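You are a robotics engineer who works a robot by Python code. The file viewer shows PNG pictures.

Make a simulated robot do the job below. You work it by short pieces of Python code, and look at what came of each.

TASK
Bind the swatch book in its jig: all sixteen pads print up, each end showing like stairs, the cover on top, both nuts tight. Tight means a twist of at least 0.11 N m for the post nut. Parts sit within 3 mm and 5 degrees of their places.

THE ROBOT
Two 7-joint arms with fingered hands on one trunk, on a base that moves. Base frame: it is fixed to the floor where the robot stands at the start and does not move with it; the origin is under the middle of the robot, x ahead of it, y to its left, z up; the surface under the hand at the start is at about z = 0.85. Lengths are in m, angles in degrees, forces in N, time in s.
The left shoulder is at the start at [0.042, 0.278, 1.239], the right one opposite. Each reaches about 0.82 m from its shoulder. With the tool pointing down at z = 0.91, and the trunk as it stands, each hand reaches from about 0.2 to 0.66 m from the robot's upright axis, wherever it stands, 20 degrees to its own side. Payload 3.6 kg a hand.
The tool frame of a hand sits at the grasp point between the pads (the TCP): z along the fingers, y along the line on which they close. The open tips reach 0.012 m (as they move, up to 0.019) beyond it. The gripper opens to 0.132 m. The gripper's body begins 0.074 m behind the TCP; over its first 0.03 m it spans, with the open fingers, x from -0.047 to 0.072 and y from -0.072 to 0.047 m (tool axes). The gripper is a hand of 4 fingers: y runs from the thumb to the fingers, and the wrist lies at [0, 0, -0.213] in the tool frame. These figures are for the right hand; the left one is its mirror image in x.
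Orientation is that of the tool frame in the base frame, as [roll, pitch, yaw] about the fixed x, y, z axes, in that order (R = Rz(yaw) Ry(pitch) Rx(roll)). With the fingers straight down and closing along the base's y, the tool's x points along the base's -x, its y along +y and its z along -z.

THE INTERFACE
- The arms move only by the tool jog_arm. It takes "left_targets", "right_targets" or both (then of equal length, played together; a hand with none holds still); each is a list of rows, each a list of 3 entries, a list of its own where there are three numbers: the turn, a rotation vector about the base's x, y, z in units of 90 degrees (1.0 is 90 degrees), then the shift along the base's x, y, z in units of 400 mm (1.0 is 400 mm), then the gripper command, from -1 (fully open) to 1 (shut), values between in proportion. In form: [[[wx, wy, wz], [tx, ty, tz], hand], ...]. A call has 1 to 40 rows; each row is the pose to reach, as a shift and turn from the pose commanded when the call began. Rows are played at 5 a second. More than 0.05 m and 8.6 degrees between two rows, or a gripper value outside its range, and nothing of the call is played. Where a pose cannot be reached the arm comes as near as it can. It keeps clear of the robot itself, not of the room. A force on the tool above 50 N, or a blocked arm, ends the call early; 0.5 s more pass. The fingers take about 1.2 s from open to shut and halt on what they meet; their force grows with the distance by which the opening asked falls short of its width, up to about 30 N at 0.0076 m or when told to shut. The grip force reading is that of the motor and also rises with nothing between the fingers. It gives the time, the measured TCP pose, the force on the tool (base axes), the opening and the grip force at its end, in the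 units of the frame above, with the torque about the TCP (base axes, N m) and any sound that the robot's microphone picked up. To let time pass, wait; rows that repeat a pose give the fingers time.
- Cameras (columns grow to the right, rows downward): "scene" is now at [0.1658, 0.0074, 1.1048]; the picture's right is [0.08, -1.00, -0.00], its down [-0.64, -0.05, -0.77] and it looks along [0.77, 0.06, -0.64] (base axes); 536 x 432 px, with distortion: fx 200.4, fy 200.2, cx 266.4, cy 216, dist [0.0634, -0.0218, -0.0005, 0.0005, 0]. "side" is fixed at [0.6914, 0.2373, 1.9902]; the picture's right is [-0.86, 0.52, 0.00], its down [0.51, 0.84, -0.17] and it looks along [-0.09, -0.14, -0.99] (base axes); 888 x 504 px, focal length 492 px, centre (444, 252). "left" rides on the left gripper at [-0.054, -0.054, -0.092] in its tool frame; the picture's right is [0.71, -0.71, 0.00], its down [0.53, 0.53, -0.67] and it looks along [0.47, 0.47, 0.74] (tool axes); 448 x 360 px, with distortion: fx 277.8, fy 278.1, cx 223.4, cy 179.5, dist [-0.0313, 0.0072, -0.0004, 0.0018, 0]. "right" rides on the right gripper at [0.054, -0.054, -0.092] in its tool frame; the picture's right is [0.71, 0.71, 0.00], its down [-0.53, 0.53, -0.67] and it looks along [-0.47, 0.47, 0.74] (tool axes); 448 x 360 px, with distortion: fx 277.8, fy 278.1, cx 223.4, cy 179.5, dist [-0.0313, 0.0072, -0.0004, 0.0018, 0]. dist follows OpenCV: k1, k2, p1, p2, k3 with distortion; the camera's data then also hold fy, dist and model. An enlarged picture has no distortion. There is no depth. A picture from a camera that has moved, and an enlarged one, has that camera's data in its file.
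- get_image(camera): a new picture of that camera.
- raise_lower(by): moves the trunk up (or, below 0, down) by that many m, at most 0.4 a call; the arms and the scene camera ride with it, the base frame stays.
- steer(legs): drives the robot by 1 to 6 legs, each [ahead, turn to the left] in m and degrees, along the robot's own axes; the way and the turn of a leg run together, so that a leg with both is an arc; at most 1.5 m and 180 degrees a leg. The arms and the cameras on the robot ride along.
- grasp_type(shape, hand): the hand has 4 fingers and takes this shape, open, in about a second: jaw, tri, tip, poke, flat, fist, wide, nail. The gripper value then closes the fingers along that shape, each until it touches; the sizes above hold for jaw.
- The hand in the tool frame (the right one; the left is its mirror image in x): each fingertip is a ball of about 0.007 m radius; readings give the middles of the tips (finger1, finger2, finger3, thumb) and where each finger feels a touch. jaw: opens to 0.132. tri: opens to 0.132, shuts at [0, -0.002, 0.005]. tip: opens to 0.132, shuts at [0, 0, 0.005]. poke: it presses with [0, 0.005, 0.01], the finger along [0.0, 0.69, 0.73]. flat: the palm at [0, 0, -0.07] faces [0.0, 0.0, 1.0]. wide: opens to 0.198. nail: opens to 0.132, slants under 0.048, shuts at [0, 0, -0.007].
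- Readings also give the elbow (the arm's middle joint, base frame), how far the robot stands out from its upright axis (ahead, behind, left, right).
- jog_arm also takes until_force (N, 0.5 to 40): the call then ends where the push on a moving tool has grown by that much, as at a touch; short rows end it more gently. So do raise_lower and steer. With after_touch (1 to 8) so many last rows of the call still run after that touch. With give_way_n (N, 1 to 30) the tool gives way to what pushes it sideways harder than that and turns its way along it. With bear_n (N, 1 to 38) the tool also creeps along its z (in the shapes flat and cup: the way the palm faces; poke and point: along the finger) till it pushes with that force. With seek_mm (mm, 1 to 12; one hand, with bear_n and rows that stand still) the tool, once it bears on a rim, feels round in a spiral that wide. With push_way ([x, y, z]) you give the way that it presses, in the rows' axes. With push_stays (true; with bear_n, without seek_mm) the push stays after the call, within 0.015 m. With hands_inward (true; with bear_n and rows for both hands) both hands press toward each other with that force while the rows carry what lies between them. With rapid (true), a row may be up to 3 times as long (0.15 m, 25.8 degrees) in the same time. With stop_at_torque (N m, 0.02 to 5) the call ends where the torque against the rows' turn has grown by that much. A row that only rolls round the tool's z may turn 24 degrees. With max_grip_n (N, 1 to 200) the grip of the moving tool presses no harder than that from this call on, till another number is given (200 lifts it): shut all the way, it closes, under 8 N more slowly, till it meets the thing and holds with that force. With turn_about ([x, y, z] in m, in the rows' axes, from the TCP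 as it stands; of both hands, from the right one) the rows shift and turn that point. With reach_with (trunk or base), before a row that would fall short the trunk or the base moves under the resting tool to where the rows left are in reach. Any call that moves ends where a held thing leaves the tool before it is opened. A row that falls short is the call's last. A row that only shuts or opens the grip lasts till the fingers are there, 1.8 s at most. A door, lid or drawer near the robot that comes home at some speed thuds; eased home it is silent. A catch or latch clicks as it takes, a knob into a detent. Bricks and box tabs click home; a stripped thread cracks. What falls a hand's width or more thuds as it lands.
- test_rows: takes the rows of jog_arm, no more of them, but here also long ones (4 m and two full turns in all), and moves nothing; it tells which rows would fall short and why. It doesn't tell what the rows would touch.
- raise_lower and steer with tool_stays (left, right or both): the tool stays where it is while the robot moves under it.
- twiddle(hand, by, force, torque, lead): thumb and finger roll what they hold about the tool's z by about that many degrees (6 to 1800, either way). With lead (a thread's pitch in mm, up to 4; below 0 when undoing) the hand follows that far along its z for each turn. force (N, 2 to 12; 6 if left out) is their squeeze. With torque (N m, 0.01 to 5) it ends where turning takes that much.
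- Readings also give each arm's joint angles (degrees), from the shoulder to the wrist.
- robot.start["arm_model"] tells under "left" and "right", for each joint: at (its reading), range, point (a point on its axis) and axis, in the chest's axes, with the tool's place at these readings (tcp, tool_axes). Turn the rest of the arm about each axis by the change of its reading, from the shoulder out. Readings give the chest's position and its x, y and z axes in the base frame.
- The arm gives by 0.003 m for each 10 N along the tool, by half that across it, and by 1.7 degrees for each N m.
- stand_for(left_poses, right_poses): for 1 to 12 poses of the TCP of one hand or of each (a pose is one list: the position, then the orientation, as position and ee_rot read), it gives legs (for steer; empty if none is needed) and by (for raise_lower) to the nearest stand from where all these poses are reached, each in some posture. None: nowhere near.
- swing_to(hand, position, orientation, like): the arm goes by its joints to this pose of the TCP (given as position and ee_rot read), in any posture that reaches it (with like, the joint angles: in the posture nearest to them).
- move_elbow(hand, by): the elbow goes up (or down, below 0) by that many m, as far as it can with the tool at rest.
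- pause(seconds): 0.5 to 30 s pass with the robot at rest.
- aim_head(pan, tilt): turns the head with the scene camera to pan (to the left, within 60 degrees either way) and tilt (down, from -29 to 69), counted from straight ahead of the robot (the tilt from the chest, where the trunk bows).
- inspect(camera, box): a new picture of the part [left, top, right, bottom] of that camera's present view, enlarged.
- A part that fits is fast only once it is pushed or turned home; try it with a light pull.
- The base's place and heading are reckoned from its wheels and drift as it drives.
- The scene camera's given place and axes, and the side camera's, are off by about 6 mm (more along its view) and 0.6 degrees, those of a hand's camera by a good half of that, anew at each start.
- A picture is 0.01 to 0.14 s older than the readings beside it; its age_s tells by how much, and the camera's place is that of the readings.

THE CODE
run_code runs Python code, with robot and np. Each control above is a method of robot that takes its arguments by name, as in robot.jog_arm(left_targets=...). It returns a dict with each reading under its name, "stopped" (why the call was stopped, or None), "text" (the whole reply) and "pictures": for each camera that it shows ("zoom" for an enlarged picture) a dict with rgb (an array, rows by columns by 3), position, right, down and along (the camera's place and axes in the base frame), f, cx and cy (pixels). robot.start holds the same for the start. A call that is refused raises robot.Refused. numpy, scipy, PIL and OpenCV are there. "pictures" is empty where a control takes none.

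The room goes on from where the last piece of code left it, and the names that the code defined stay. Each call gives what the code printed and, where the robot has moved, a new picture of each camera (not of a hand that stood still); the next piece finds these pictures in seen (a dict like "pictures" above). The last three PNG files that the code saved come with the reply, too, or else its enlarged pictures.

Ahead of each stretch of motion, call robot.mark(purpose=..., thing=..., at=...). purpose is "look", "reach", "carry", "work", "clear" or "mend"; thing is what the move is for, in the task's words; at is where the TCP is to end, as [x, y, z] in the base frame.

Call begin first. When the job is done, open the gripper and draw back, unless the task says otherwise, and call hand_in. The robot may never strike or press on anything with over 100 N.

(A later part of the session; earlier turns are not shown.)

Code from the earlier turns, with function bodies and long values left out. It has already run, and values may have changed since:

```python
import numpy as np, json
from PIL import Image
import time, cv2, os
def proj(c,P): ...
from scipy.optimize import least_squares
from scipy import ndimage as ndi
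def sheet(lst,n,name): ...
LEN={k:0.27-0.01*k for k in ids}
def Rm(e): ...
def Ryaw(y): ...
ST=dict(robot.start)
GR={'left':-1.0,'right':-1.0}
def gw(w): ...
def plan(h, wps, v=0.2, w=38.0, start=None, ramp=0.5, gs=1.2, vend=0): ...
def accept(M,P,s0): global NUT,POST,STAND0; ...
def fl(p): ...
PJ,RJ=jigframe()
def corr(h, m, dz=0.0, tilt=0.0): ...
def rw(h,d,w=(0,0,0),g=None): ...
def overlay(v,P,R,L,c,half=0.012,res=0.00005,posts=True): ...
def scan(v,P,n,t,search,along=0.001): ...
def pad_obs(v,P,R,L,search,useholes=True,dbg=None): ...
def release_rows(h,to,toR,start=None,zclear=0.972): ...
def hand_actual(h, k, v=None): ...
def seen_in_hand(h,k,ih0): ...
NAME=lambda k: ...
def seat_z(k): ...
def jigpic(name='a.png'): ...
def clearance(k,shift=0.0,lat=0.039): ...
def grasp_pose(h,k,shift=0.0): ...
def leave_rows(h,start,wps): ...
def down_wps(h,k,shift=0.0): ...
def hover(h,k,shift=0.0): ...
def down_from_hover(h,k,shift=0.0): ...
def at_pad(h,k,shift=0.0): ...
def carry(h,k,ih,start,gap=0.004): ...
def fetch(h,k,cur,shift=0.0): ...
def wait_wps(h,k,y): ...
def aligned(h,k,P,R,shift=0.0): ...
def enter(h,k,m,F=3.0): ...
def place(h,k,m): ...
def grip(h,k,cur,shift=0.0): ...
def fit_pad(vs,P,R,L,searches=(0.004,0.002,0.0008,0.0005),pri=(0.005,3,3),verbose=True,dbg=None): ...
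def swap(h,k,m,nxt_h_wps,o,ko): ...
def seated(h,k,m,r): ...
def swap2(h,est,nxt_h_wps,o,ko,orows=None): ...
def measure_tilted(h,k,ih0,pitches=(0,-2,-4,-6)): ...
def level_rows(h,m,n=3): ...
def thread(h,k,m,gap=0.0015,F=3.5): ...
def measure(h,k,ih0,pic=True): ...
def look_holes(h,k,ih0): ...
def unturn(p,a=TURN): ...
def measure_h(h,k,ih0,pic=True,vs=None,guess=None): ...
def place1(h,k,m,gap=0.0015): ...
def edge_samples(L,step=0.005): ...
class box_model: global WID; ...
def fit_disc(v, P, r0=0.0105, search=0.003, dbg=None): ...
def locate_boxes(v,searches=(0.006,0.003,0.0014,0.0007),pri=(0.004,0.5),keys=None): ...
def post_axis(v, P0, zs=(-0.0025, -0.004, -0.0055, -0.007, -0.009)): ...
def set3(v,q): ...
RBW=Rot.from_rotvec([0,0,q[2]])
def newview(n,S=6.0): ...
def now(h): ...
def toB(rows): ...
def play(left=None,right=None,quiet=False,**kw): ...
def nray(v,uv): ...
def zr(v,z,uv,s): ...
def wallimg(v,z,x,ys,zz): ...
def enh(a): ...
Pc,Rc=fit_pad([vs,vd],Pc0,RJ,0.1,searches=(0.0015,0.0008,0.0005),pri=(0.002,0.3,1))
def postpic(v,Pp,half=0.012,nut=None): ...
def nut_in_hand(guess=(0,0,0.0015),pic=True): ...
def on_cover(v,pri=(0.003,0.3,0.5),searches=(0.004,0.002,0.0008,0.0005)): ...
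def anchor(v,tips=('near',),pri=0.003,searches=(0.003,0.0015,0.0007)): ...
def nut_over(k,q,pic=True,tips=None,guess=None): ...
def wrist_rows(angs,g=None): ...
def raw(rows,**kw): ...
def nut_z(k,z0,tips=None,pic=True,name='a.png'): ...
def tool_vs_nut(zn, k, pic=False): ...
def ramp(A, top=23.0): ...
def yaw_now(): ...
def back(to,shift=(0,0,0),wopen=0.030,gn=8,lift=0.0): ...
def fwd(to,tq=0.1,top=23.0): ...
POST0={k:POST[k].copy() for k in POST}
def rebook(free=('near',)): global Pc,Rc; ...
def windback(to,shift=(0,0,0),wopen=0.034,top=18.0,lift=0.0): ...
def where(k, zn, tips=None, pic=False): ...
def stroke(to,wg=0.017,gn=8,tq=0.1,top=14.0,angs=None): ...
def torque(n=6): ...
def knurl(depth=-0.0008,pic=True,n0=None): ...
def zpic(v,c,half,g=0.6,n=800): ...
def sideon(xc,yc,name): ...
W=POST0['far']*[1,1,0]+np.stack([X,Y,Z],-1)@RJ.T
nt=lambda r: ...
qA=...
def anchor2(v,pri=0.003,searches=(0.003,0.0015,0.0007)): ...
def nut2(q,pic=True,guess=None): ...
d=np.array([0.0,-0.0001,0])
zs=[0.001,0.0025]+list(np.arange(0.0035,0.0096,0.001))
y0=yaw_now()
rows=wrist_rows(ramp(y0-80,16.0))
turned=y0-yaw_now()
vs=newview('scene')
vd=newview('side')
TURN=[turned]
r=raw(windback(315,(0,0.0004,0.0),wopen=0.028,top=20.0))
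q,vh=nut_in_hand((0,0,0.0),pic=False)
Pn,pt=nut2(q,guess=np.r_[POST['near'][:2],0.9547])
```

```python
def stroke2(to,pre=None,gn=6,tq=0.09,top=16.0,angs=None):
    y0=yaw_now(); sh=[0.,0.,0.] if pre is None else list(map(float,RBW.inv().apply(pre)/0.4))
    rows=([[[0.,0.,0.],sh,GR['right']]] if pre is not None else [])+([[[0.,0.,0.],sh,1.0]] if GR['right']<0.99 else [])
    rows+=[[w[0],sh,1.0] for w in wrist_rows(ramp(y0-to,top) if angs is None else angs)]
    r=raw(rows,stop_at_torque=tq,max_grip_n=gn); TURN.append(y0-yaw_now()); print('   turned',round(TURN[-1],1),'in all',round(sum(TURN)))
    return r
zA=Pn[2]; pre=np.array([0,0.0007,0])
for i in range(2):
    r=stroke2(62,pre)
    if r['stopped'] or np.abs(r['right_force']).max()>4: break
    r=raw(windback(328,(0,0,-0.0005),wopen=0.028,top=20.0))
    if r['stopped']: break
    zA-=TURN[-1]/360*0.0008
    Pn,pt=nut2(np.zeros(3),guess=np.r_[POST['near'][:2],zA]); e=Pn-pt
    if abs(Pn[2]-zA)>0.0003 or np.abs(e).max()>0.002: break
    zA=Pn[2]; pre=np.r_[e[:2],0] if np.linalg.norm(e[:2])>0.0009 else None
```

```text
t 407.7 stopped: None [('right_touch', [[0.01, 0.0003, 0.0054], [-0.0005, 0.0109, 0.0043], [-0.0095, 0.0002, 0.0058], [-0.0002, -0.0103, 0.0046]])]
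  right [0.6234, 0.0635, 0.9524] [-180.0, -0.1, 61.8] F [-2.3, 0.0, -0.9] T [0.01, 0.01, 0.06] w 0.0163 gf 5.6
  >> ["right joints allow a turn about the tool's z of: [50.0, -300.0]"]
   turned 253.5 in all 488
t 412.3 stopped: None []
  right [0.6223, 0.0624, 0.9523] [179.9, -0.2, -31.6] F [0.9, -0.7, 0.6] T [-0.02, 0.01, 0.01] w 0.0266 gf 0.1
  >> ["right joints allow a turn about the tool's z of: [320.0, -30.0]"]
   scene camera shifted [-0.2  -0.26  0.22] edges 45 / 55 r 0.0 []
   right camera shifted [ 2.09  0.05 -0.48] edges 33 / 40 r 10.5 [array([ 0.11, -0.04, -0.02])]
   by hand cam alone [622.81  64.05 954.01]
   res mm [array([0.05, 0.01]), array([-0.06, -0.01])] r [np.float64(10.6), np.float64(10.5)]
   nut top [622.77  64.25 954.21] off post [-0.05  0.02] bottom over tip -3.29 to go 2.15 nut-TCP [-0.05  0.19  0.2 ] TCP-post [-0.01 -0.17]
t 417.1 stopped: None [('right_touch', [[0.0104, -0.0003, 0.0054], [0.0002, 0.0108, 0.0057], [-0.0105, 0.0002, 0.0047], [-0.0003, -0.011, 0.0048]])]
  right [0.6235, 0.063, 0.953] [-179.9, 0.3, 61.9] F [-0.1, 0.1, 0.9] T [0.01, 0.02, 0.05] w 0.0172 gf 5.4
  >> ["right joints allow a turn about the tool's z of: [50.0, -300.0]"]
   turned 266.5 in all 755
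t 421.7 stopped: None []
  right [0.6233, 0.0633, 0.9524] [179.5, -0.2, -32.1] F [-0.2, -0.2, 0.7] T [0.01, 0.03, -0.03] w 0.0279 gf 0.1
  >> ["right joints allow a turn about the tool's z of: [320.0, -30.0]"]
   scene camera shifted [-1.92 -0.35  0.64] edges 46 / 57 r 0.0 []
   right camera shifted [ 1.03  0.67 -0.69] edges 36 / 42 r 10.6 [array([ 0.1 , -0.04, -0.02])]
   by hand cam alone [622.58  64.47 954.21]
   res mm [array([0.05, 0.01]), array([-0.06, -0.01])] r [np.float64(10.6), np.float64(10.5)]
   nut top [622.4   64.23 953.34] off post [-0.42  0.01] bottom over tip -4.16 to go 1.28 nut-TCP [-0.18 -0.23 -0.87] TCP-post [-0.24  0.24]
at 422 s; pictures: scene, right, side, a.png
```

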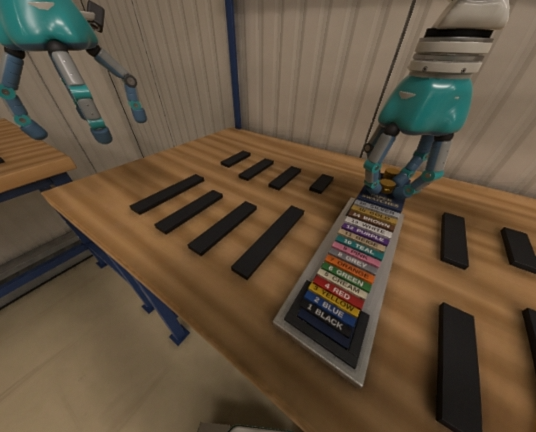

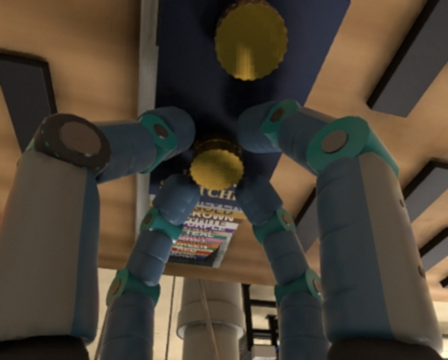

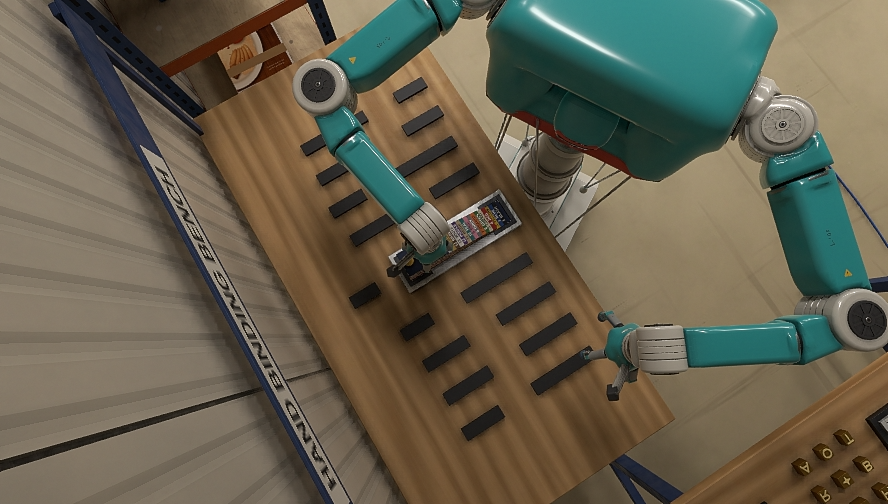

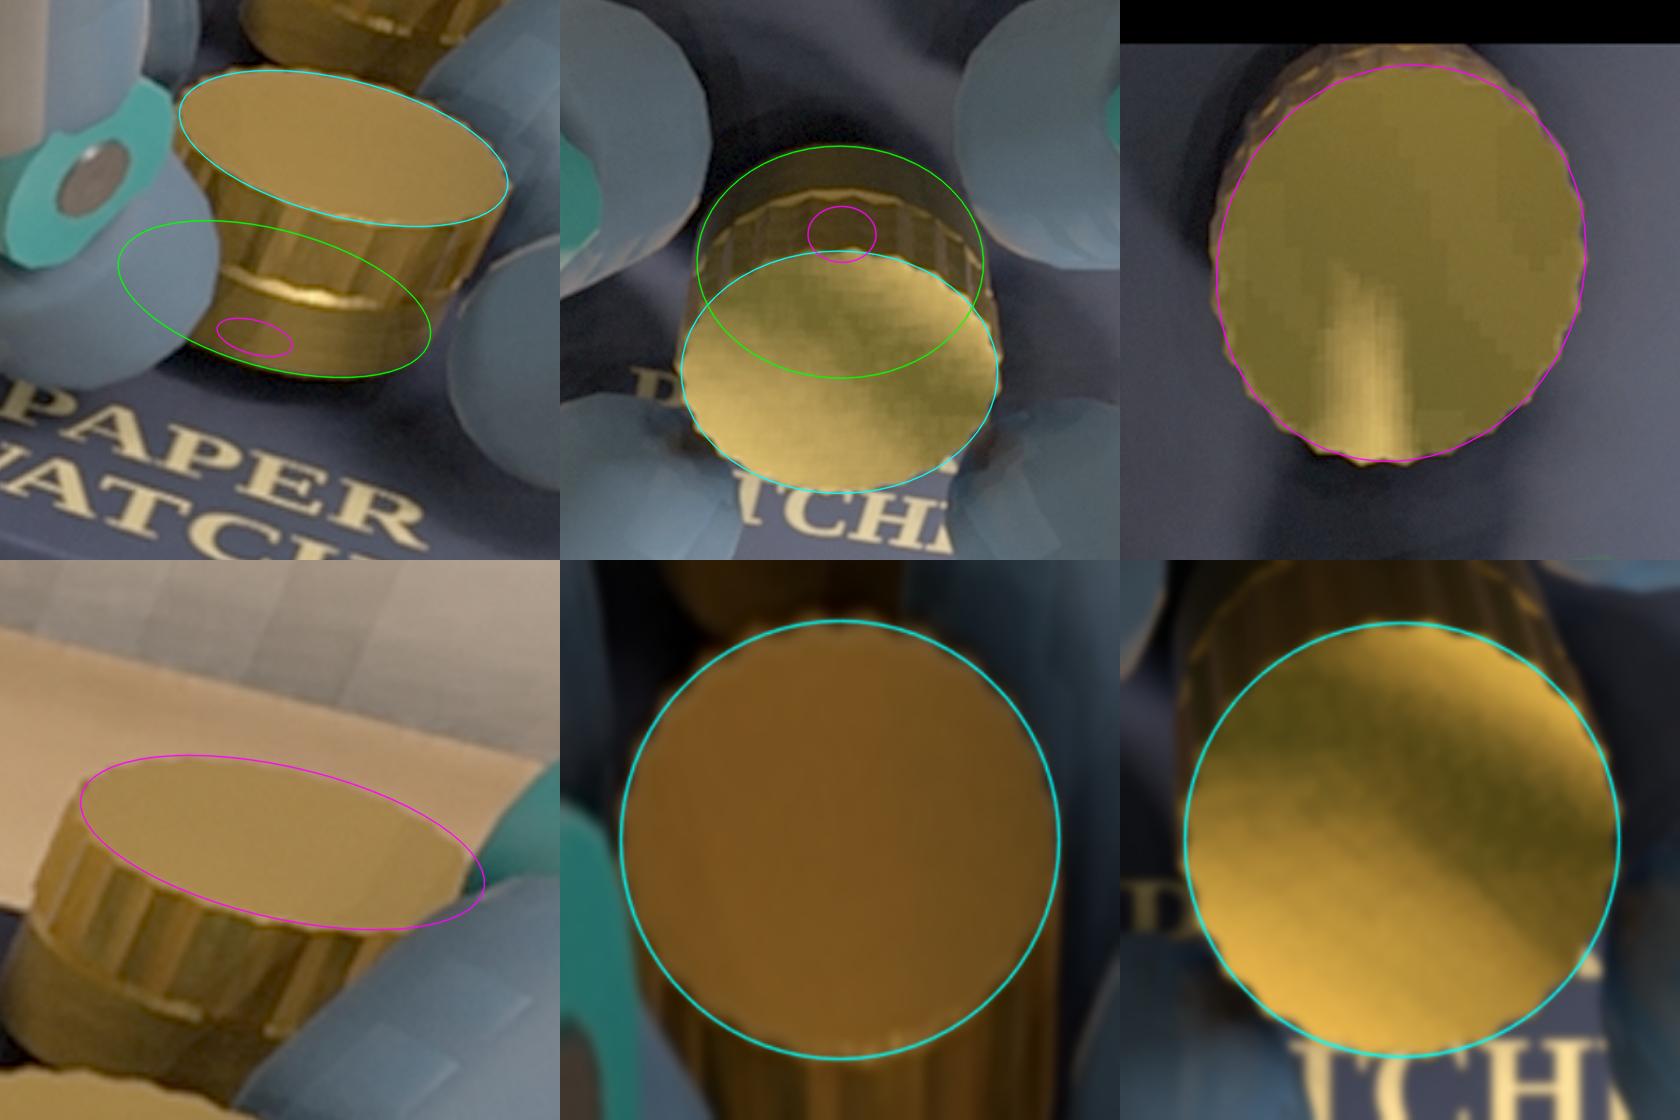

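```python
zA=0.95355; pre=None
for i in range(2):
    r=stroke2(62,pre)
    if r['stopped'] or np.abs(r['right_force']).max()>4: break
    r=raw(windback(328,(0,0,-0.0007),wopen=0.028,top=20.0))
    if r['stopped']: break
    zA-=TURN[-1]/360*0.0008
    Pn,pt=nut2(np.zeros(3),guess=np.r_[POST['near'][:2],zA]); e=Pn-pt
    if abs(Pn[2]-zA)>0.0004 or np.abs(e).max()>0.002 or Pn[2]<0.95265: break
    pre=np.r_[e[:2],0] if np.linalg.norm(e[:2])>0.0009 else None
```

```text
t 426.4 stopped: None [('right_touch', [[0.0105, -0.0001, 0.0066], [0.0, 0.0111, 0.0058], [-0.0101, -0.0004, 0.0051], [0.0001, -0.0109, 0.0054]])]
  right [0.6231, 0.0632, 0.9521] [179.9, 0.7, 61.7] F [-0.5, -1.1, -0.2] T [0.01, 0.02, 0.0] w 0.0171 gf 6.3
  >> ["right joints allow a turn about the tool's z of: [50.0, -300.0]"]
   turned 266.2 in all 1021
t 431.4 stopped: None []
  right [0.6234, 0.0628, 0.9529] [179.2, -0.3, -31.8] F [0.1, 0.3, -0.7] T [-0.01, -0.01, 0.02] w 0.028 gf 0.0
  >> ["right joints allow a turn about the tool's z of: [320.0, -30.0]"]
   scene camera shifted [ 0.06 -0.29  0.1 ] edges 47 / 57 r 0.0 []
   right camera shifted [-0.28  0.26  1.16] edges 36 / 40 r 10.5 [array([ 0.1 , -0.04, -0.02])]
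   by hand cam alone [622.82  64.42 953.3 ]
   res mm [array([0.05, 0.01]), array([-0.07, -0.01])] r [np.float64(10.5), np.float64(10.5)]
   nut top [622.78  64.36 953.03] off post [-0.04  0.13] bottom over tip -4.47 to go 0.97 nut-TCP [-0.04 -0.07 -0.28] TCP-post [0.  0.2]
t 437.1 stopped: None [('right_touch', [[0.0107, -0.0008, 0.0049], [-0.0001, 0.0101, 0.0046], [-0.011, -0.0003, 0.0045], [-0.0002, -0.0111, 0.0051]])]
  right [0.6225, 0.062, 0.9518] [-179.9, 1.1, 62.3] F [-0.1, 0.2, 0.0] T [0.0, -0.01, 0.01] w 0.0184 gf 5.4
  >> ["right joints allow a turn about the tool's z of: [50.0, -300.0]"]
   turned 265.9 in all 1287
t 442.2 stopped: None []
  right [0.6225, 0.0621, 0.9517] [178.6, -0.2, -32.3] F [0.2, 0.4, 0.7] T [0.01, 0.02, -0.01] w 0.0277 gf 0.1
  >> ["right joints allow a turn about the tool's z of: [320.0, -30.0]"]
   scene camera shifted [-0.2  -0.31  0.25] edges 43 / 51 r 0.0 []
   right camera shifted [ 3.05  1.1  -0.85] edges 34 / 35 r 10.6 [array([ 0.09, -0.04, -0.02])]
   by hand cam alone [622.56  64.57 952.31]
   res mm [array([0.05, 0.01]), array([-0.06, -0.01])] r [np.float64(10.6), np.float64(10.5)]
   nut top [622.74  64.26 952.5 ] off post [-0.08  0.04] bottom over tip -5.0 to go 0.44 nut-TCP [ 0.18 -0.31  0.2 ] TCP-post [-0.26  0.34]
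at 442 s; pictures: scene, side, a.png
```

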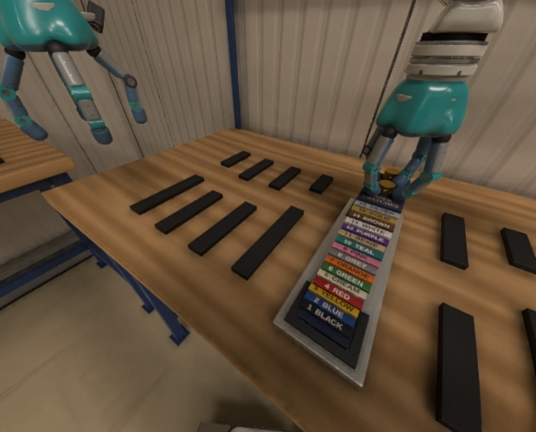

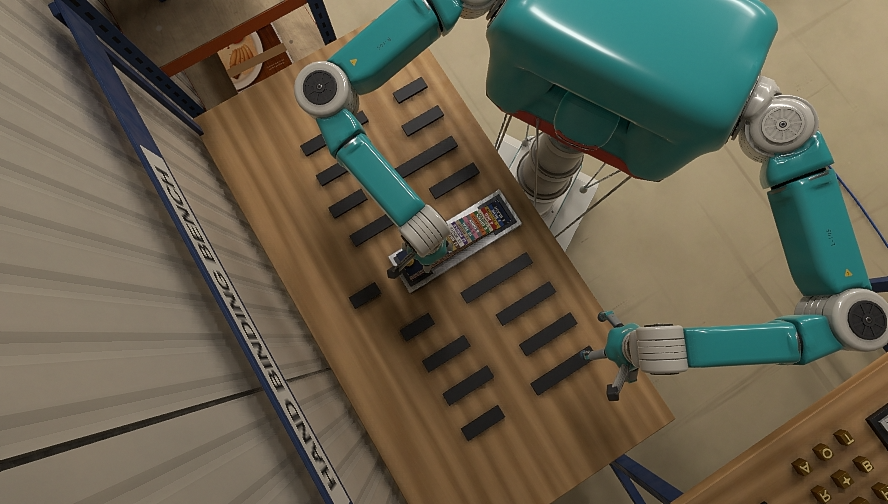

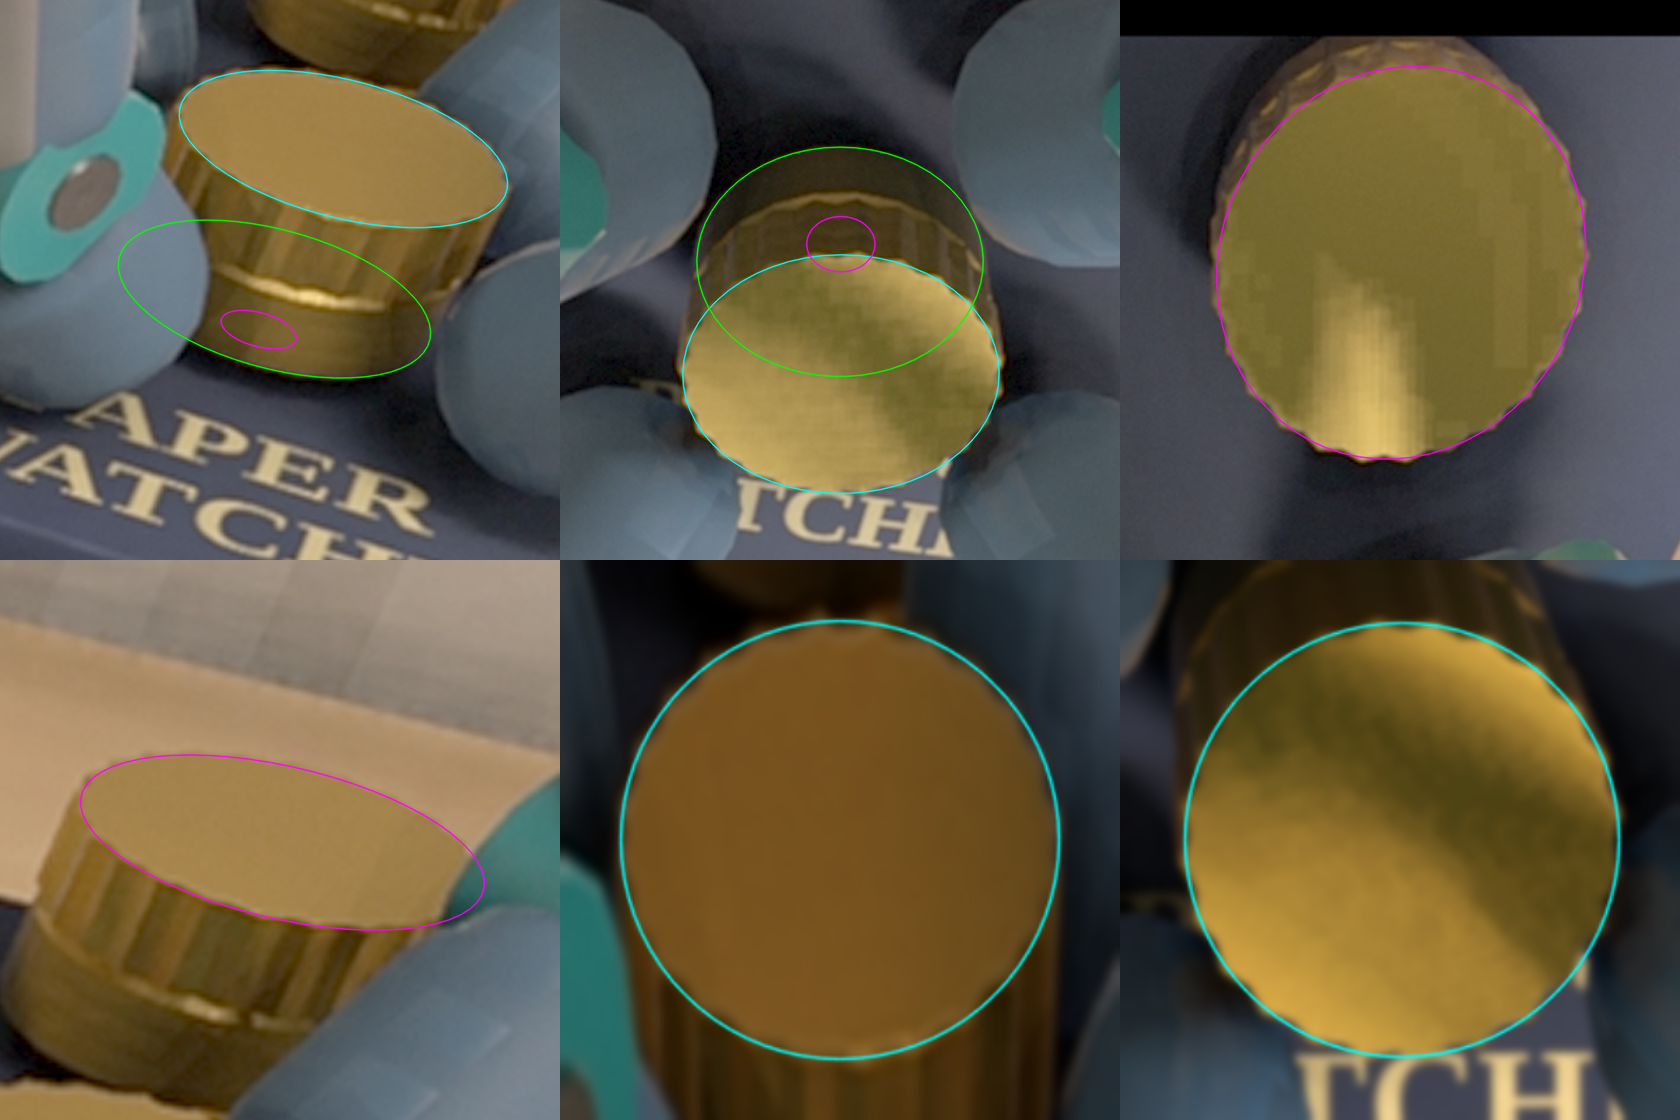

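```python
Rcur=Rm(ST['right_ee_rot']); y0=yaw_now(); Rl=Ryaw(y0); wl=(Rl*Rcur.inv()).as_rotvec(degrees=True); print(wl)
sh=list(map(float,np.array([0.0001,-0.0002,-0.0002])/0.4))
angs=list(np.cumsum([4,8]+[10]*10+[8]+[6]*24)); print(len(angs),angs[-1])
rows=[[list(map(float,wl/90)),sh,GR['right']],[list(map(float,wl/90)),sh,1.0]]
r=raw(rows,max_grip_n=7)
ph0=knurl(depth=0,n0=24,pic=False)
if nt(r)==4 and np.abs(r['right_force']).max()<3:
    r=stroke2(0,gn=7,tq=0.08,angs=angs)
    T_=torque(3)
    q,vh=nut_in_hand((0,0,0.0))
    ph=knurl(depth=0,n0=24,pic=False)
```

```text
[ 1.29023052 -0.57904857  0.00244346]
37 264
t 443.6 stopped: None [('right_touch', [[0.0104, 0.0002, 0.0043], [-0.0004, 0.0111, 0.005], [-0.011, 0.0002, 0.0063], [-0.0004, -0.012, 0.0055]])]
  right [0.6229, 0.0616, 0.9513] [-179.9, 0.2, -32.2] F [0.2, 0.7, 0.2] T [0.02, 0.01, 0.04] w 0.0183 gf 5.2
  >> ["right joints allow a turn about the tool's z of: [320.0, -30.0]"]
   teeth 24 amp 0.175 tooth at 6.34 deg; hand yaw -31.93
t 448.2 stopped: stopped in row 20 (right hand): the torque grew by the amount asked; the commanded pose is now the measured one [('right_touch', [[0.0112, -0.0008, 0.0052], [0.0001, 0.0111, 0.0049], [-0.0108, 0.0003, 0.0061], [-0.0002, -0.0107, 0.0051]])]
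  right [0.6224, 0.0625, 0.951] [179.9, -0.5, 171.4] F [0.8, 0.4, 0.6] T [0.02, -0.04, 0.02] w 0.0186 gf 6.9
  >> ["right joints allow a turn about the tool's z of: [160.0, -190.0]", 'stopped in row 20 (right hand): the torque grew by the amount asked; the commanded pose is now the measured one']
   turned 156.4 in all 1443
   Tz [0.03, 0.06, 0.08] mean T [ 0.01  -0.017  0.057] F [0.13 0.53 0.04] w 0.0186 gf 6.3 [[0.0103, -0.0006, 0.0055], [-0.0002, 0.0109, 0.0054], [-0.0108, -0.0007, 0.005], [0.0005, -0.0116, 0.0051]]
nut top in tool [-0.52  0.58 -0.  ] r 10.6 per mm deeper [-0.62  0.58  1.  ]
   teeth 24 amp 0.181 tooth at 8.15 deg; hand yaw 171.68
at 450 s; pictures: scene, right, side, a.png
```

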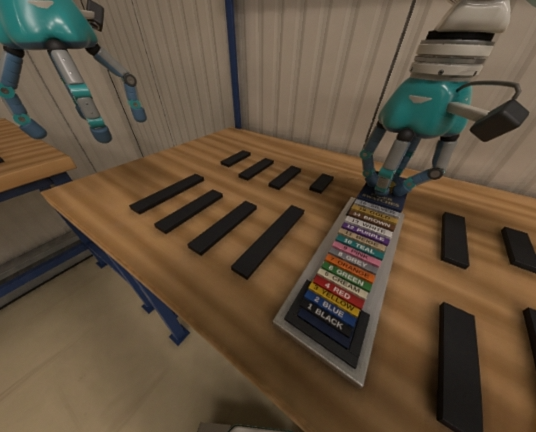

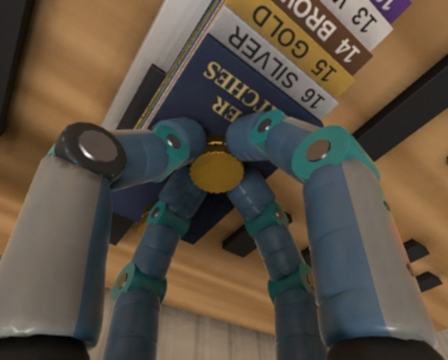

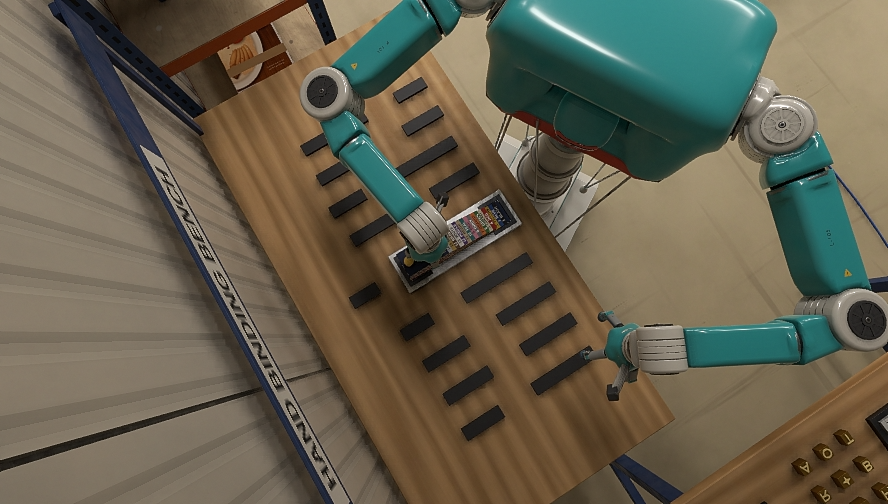

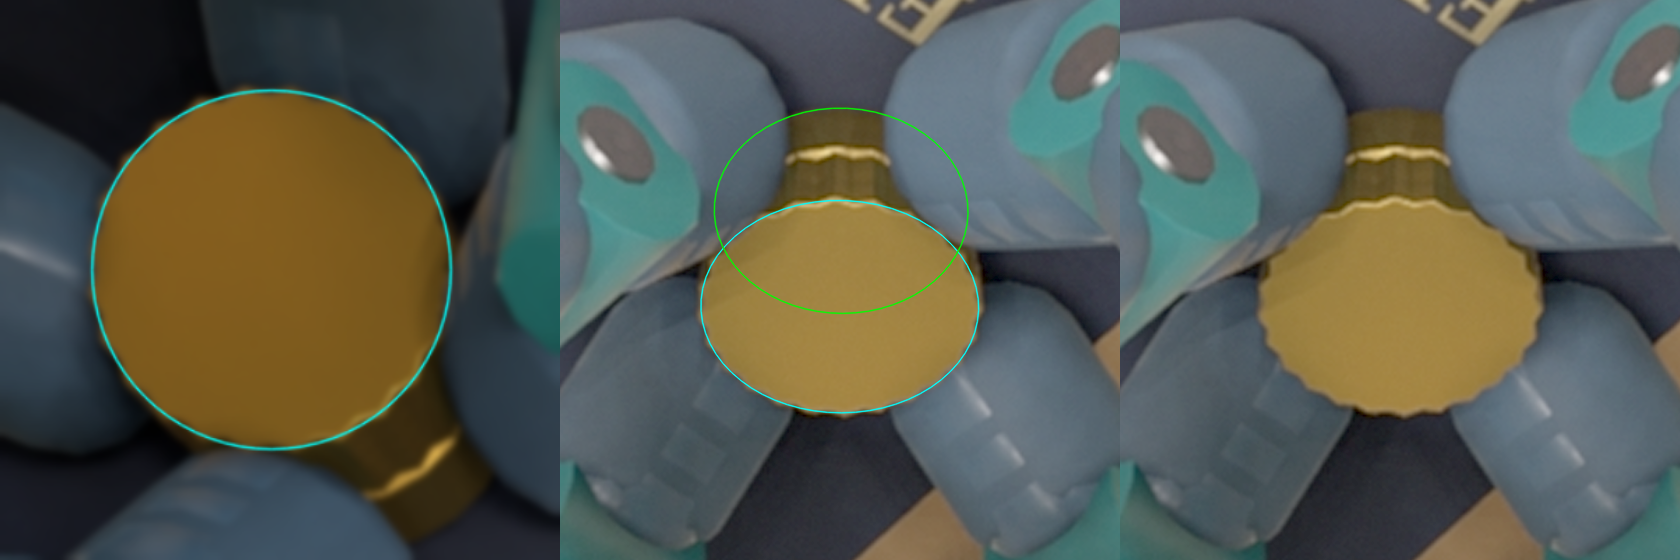

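```python
r=stroke2(0,gn=18,tq=0.12,angs=[0,0]+list(np.arange(1.25,30.1,1.25)))
T_=torque(4); ph=knurl(depth=0,n0=24,pic=False)
vs=newview('scene'); vd=newview('side'); Px,Rx=fit_pad([vs,vd],Pc,Rc,0.1,searches=(0.003,0.0015,0.0008,0.0005),pri=(0.002,1,1))
```

```text
t 456.3 stopped: stopped in row 15 (right hand): the torque grew by the amount asked; the commanded pose is now the measured one [('right_touch', [[0.0105, 0.0003, 0.0056], [-0.0002, 0.0111, 0.0035], [-0.011, -0.0005, 0.0047], [0.0001, -0.0097, 0.0039]])]
  right [0.6237, 0.0612, 0.9497] [-180.0, -0.5, 156.2] F [0.1, -0.1, 1.3] T [0.02, -0.02, 0.14] w 0.0178 gf 17.6
  >> ["right joints allow a turn about the tool's z of: [150.0, -200.0]", 'stopped in row 15 (right hand): the torque grew by the amount asked; the commanded pose is now the measured one']
   turned 15.2 in all 1458
   Tz [0.18, 0.12, 0.12, 0.14] mean T [-0.015 -0.022  0.14 ] F [0.54 0.44 2.12] w 0.0178 gf 18.4 [[0.011, -0.0005, 0.0051], [0.0, 0.0109, 0.0035], [-0.0106, -0.0008, 0.0053], [0.0001, -0.0095, 0.005]]
   teeth 24 amp 0.155 tooth at 11.84 deg; hand yaw 156.36
   scene edges 51 / 55 holes 0 / 0 med 0.27
   side edges 46 / 47 holes 0 / 0 med 0.22
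   pad [670.84  63.85 936.93] rpy [-0.28  0.13  0.13] sd [0.05 0.05 0.06] [0.13 0.05 0.06]
at 458 s; pictures: scene, right, side, 3436_zoom.png, 3437_zoom.png, 3438_zoom.png
```

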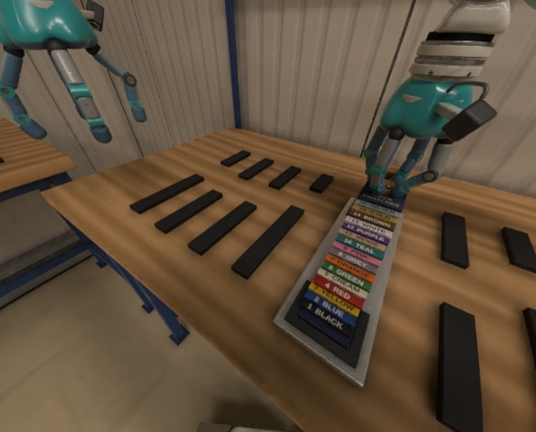

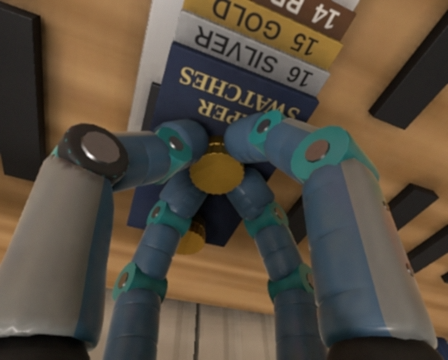

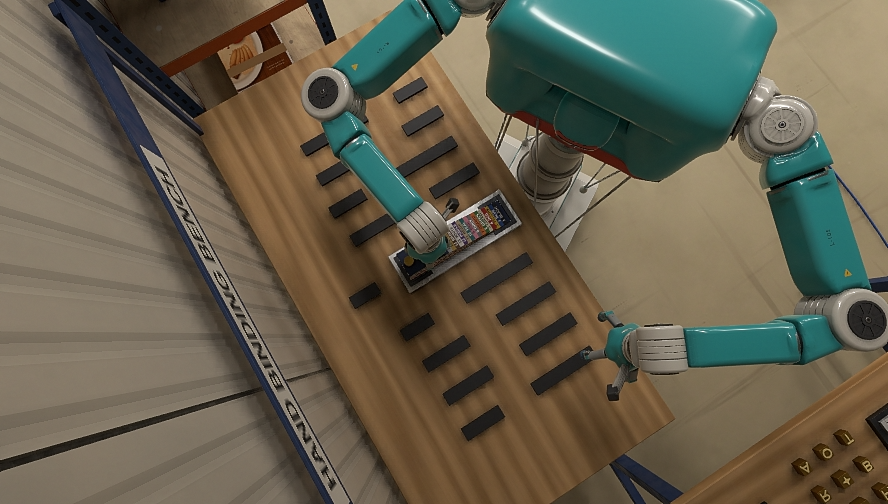

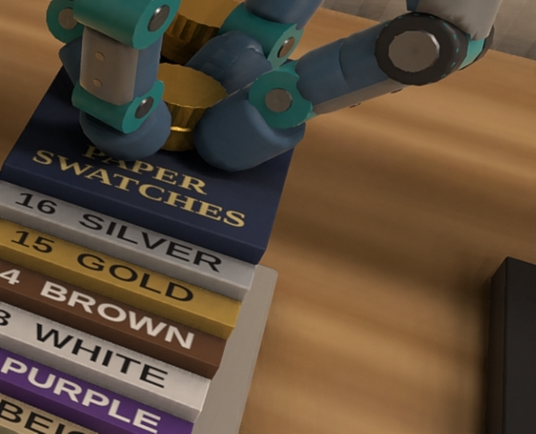

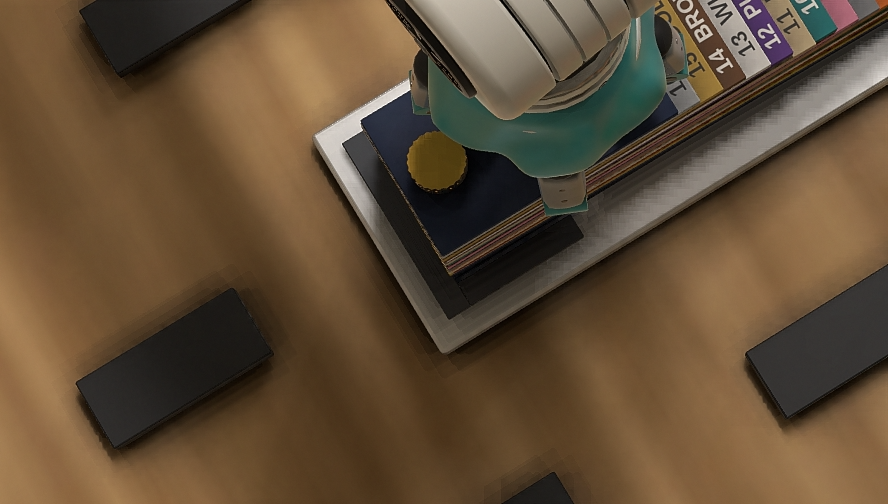

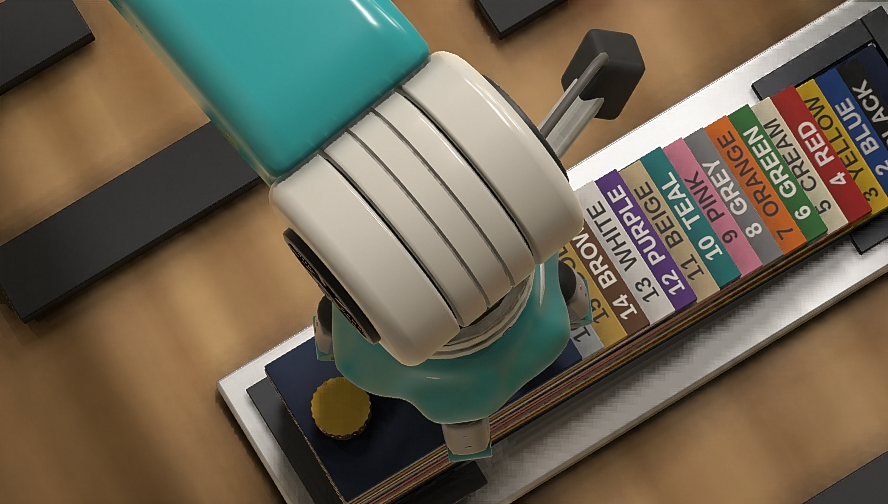

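```python
z=Rm(ST['right_ee_rot']).apply([0,0,1.])
rows=[[list(map(float,z*a/90)),[0.,0.,h/0.4],1.0] for a,h in((0.75,0.0004),(1.5,0.0008),(2.25,0.001),(3.0,0.001))]
r=raw(rows,stop_at_torque=0.12,max_grip_n=18)
T_=torque(4); ph=knurl(depth=0,n0=24,pic=False)
```

```text
t 459.7 stopped: None [('right_touch', [[0.0102, 0.0002, 0.0052], [-0.0005, 0.0108, 0.0044], [-0.011, 0.0001, 0.0057], [0.0005, -0.0096, 0.0039]])]
  right [0.6236, 0.0611, 0.95] [-179.7, -0.5, 153.3] F [0.4, 0.2, -0.3] T [-0.03, -0.01, 0.19] w 0.0178 gf 18.3
  >> ["right joints allow a turn about the tool's z of: [140.0, -210.0]"]
   Tz [0.19, 0.17, 0.22, 0.22] mean T [-0.005 -0.018  0.2  ] F [-0.14  0.45 -0.06] w 0.0178 gf 17.9 [[0.0111, 0.0, 0.0051], [-0.0002, 0.011, 0.0048], [-0.0116, 0.0001, 0.0053], [0.0001, -0.0103, 0.0038]]
   teeth 24 amp 0.123 tooth at 10.42 deg; hand yaw 153.58
at 462 s; pictures: scene, side, 3446_zoom.png
```

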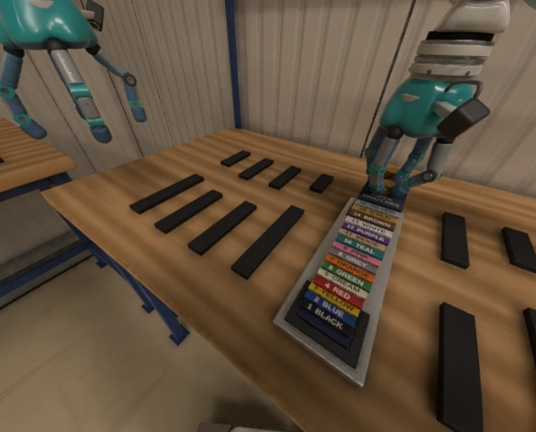

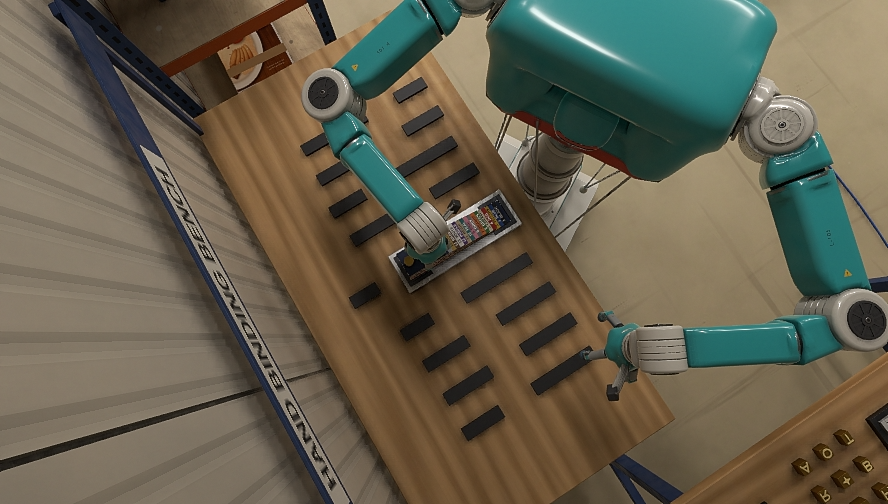

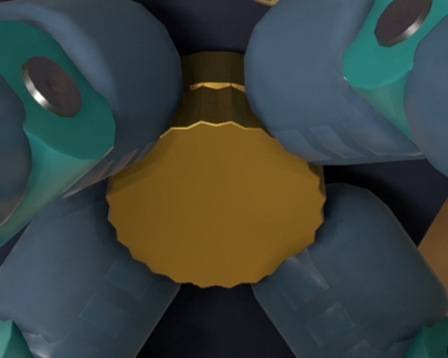

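```python
p0,R0=now('right'); GR0=GR['right']; GR['right']=gw(0.028)
end=np.array([0.58,-0.17,1.04])
rows=plan('right',[(np.r_[p0[:2],0.975],None,None,0.004,0.08),(np.r_[p0[:2],1.01],None,gw(0.06),0.025,0.15),(end,Ryaw(135),gw(0.12),0)],start=(p0,R0)); GR['right']=GR0
rows=[rw('right',[0,0,0],g=gw(0.028))]+rows
t=robot.test_rows(right_targets=toB(rows))['text']; print(len(rows),t)
if t.startswith('every row'):
    robot.mark(purpose='clear',thing='swatch book',at=fl(end))
    r=play(right=rows)
    jigpic('b.png')
```

```text
13 every row is in reach
right fingertips at the last pose, as now bent (base frame): [[0.57, -0.161, 1.033], [0.591, -0.161, 1.034], [0.59, -0.181, 1.033], [0.57, -0.181, 1.034]]
t 465.4 stopped: None []
  right [0.5809, -0.1704, 1.04] [179.9, -0.1, 134.4] F [0.1, -0.4, 0.2] T [0.01, -0.03, 0.01] w 0.1172 gf 0.1
  >> ["right joints allow a turn about the tool's z of: [120.0, -220.0]"]
at 465 s; pictures: scene, right, side, b.png
```

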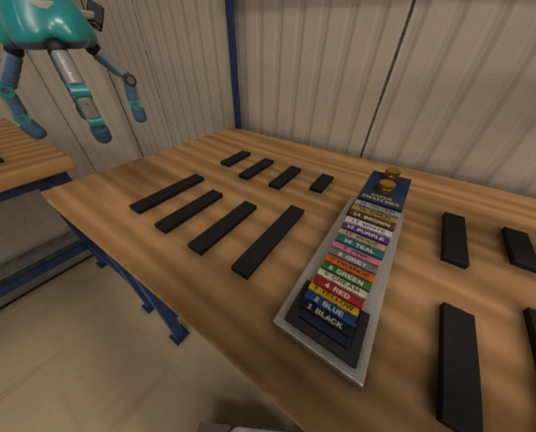

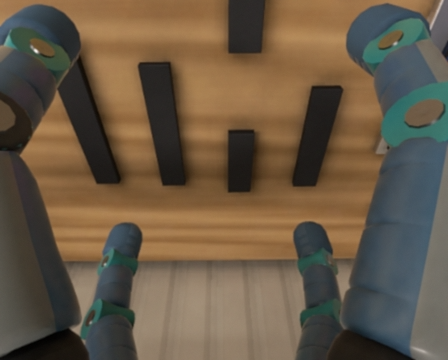

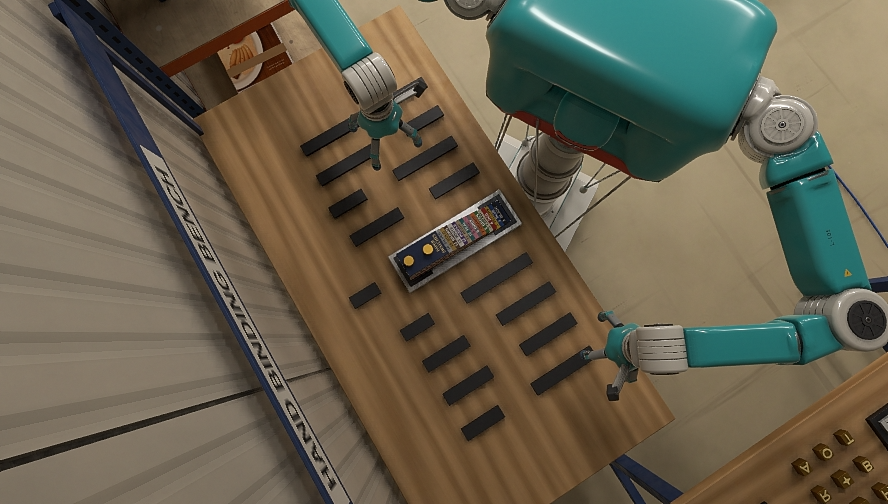

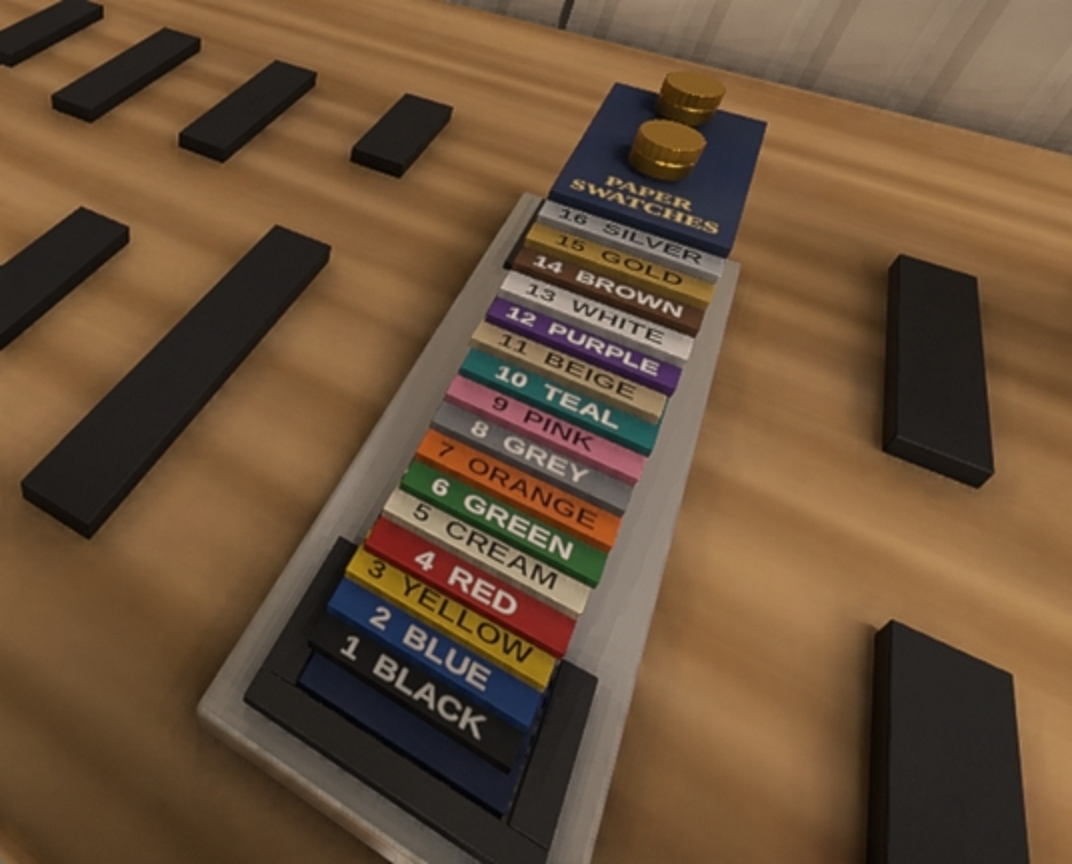

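```python
rebook(free=())
vs=newview('scene'); vd=newview('side')
for k in('far','near'):
    Pn=np.r_[POST[k][:2],0.9521]
    for s in(0.002,0.001):
        O=[(v,fit_disc(v,Pn,search=s)) for v in(vs,vd)]
        Pn=least_squares(lambda p:np.concatenate([(v.norm(p)[0]-o[2])*np.linalg.norm(p-v.C)*1e3 for v,o in O]),Pn,x_scale=0.001).x
    Pm=fit_disc(vd,Pn,search=0.001)[0]
    t=vd.tile(Pm+np.array([[a,b,0] for a in(-.013,.013) for b in(-.013,.013)])); th=np.radians(np.arange(0,360,0.5))
    uv=proj(vd.c(t),Pm+0.0105*np.stack([np.cos(th),np.sin(th),0*th],-1)).astype(np.float32)
    g=cv2.remap(t['rgb'],uv[None,:,0],uv[None,:,1],cv2.INTER_CUBIC)[0].astype(float).sum(-1); g-=ndi.gaussian_filter1d(g,20,mode='wrap'); a=np.mean(g*np.exp(24j*th))
    print(k,(Pn*1e3).round(2),'vs first map',((Pn-POST0[k])[:2]*1e3).round(2),'knurl',round(np.degrees(np.angle(a))/24%15,2),round(abs(a),1))
for k in range(1,18):
    z=POST0['base'][2]+0.0041*k+(0.0008 if k==17 else 0); P_=np.r_[POST0['far'][:2],z]; x=0.016-LEN[k]; o=[]
    for m_,n,t in(([x,0.024,0],[1,0,0],[0,1,0]),([x,-0.024,0],[1,0,0],[0,1,0]),([x+0.005,-0.029,0],[0,1,0],[1,0,0]),([x+0.005,0.029,0],[0,1,0],[1,0,0])):
        s=scan(vd,P_+RJ@np.array(m_),RJ@np.array(n,float),RJ@np.array(t,float),0.0035,along=0.002)
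        o.append([(round(float(a)*1e3,1),int(g)) for a,g in sorted(s[0],key=lambda q:-q[1])[:2]])
    print(k,o)
t=vd.tile(np.array([[0.38,0.02,0.86],[0.38,0.11,0.86],[0.70,0.02,0.95],[0.70,0.11,0.95]]))
uv=proj(vd.c(t),W).astype(np.float32); im=cv2.remap(t['rgb'],uv[...,0],uv[...,1],cv2.INTER_CUBIC)
for y in(0.029,-0.029): cv2.line(im,(0,int((0.045-y)/0.0002)),(im.shape[1],int((0.045-y)/0.0002)),(0,255,0),1)
Image.fromarray(im).save('a.png')
sheet([zpic(vs,[0.645,0.064,0.944],0.035,0.6),zpic(vs,[0.42,0.064,0.87],0.055,0.6)],2,'b.png')
```

```text
scene edges 78 / 78 holes 0 / 0 med 0.33
   side edges 66 / 66 holes 0 / 0 med 0.1
   pad [670.76  64.01 937.37] rpy [-0.   -0.04  0.22] sd [0.05 0.03 0.04] [0.08 0.04 0.04]
   book shift [-0.05  0.02  0.  ]
far [670.75  64.49 951.94] vs first map [ 0.77 -0.46] knurl 4.18 97.3
near [622.75  64.36 951.92] vs first map [ 0.66 -0.33] knurl 10.28 108.3
1 [[(2.8, 15), (0.9, 4)], [(0.2, 7)], [(-0.6, 43), (1.1, 18)], [(3.1, 21), (2.3, 13)]]
2 [[(1.4, 36), (-0.6, 19)], [(0.5, 33)], [(0.1, 44), (1.9, 31)], [(2.2, 34)]]
3 [[(1.9, 79)], [(1.1, 74), (3.1, 2)], [(2.1, 97), (0.9, 49)], [(2.1, 63), (-3.4, 16)]]
4 [[(0.5, 19), (-0.6, 16)], [(0.0, 34)], [(0.8, 25), (-1.9, 1)], [(0.7, 37), (3.1, 33)]]
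5 [[(1.7, 108), (2.6, 15)], [(1.3, 99), (2.1, 7)], [(0.7, 47), (1.4, 6)], [(0.7, 80), (3.5, 31)]]
6 [[(0.7, 66), (-2.7, 4)], [(0.5, 71), (-1.9, 2)], [(-0.3, 149), (-1.2, 3)], [(1.7, 49), (3.0, 36)]]
7 [[(0.7, 52), (2.9, 6)], [(0.7, 53), (2.9, 17)], [(-0.2, 128), (-3.1, 1)], [(1.4, 57), (-0.5, 50)]]
8 [[(1.5, 26), (-1.4, 19)], [(1.5, 28), (-1.4, 8)], [(-0.1, 125), (0.8, 3)], [(1.9, 57), (2.7, 49)]]
9 [[(1.2, 44)], [(1.0, 46), (-1.2, 2)], [(-0.2, 106), (-1.2, 3)], [(2.3, 58), (-0.5, 53)]]
10 [[(0.6, 35)], [(0.5, 40)], [(-0.7, 146), (-1.7, 3)], [(2.8, 52), (-1.0, 39)]]
11 [[(1.1, 76)], [(0.6, 74), (-2.5, 1)], [(-0.0, 137), (0.7, 42)], [(0.3, 61), (3.3, 49)]]
12 [[(0.6, 43), (2.7, 20)], [(0.5, 47), (2.5, 43)], [(-0.6, 150), (0.3, 6)], [(-0.9, 41), (0.8, 31)]]
13 [[(0.6, 112), (-1.6, 24)], [(0.5, 117), (-2.3, 21)], [(-0.6, 54), (1.9, 1)], [(-0.8, 74), (-0.1, 61)]]
14 [[(1.5, 78), (-0.5, 2)], [(1.6, 85), (0.8, 4)], [(-0.7, 157), (-1.7, 3)], [(0.5, 68), (-0.4, 60)]]
15 [[(1.4, 67), (-1.7, 22)], [(1.5, 64), (-0.0, 22)], [(-0.8, 114)], [(1.0, 67), (0.2, 57)]]
16 [[(1.3, 54), (2.1, 10)], [(1.2, 54), (3.3, 23)], [(-0.9, 88), (-1.8, 3)], [(1.5, 67), (-1.2, 58)]]
17 [[(0.8, 58), (-1.8, 8)], [(0.7, 61), (-2.9, 7)], [(-0.9, 164), (-1.7, 5)], [(2.2, 69), (1.4, 54)]]
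at 465 s; pictures: a.png, b.png
```

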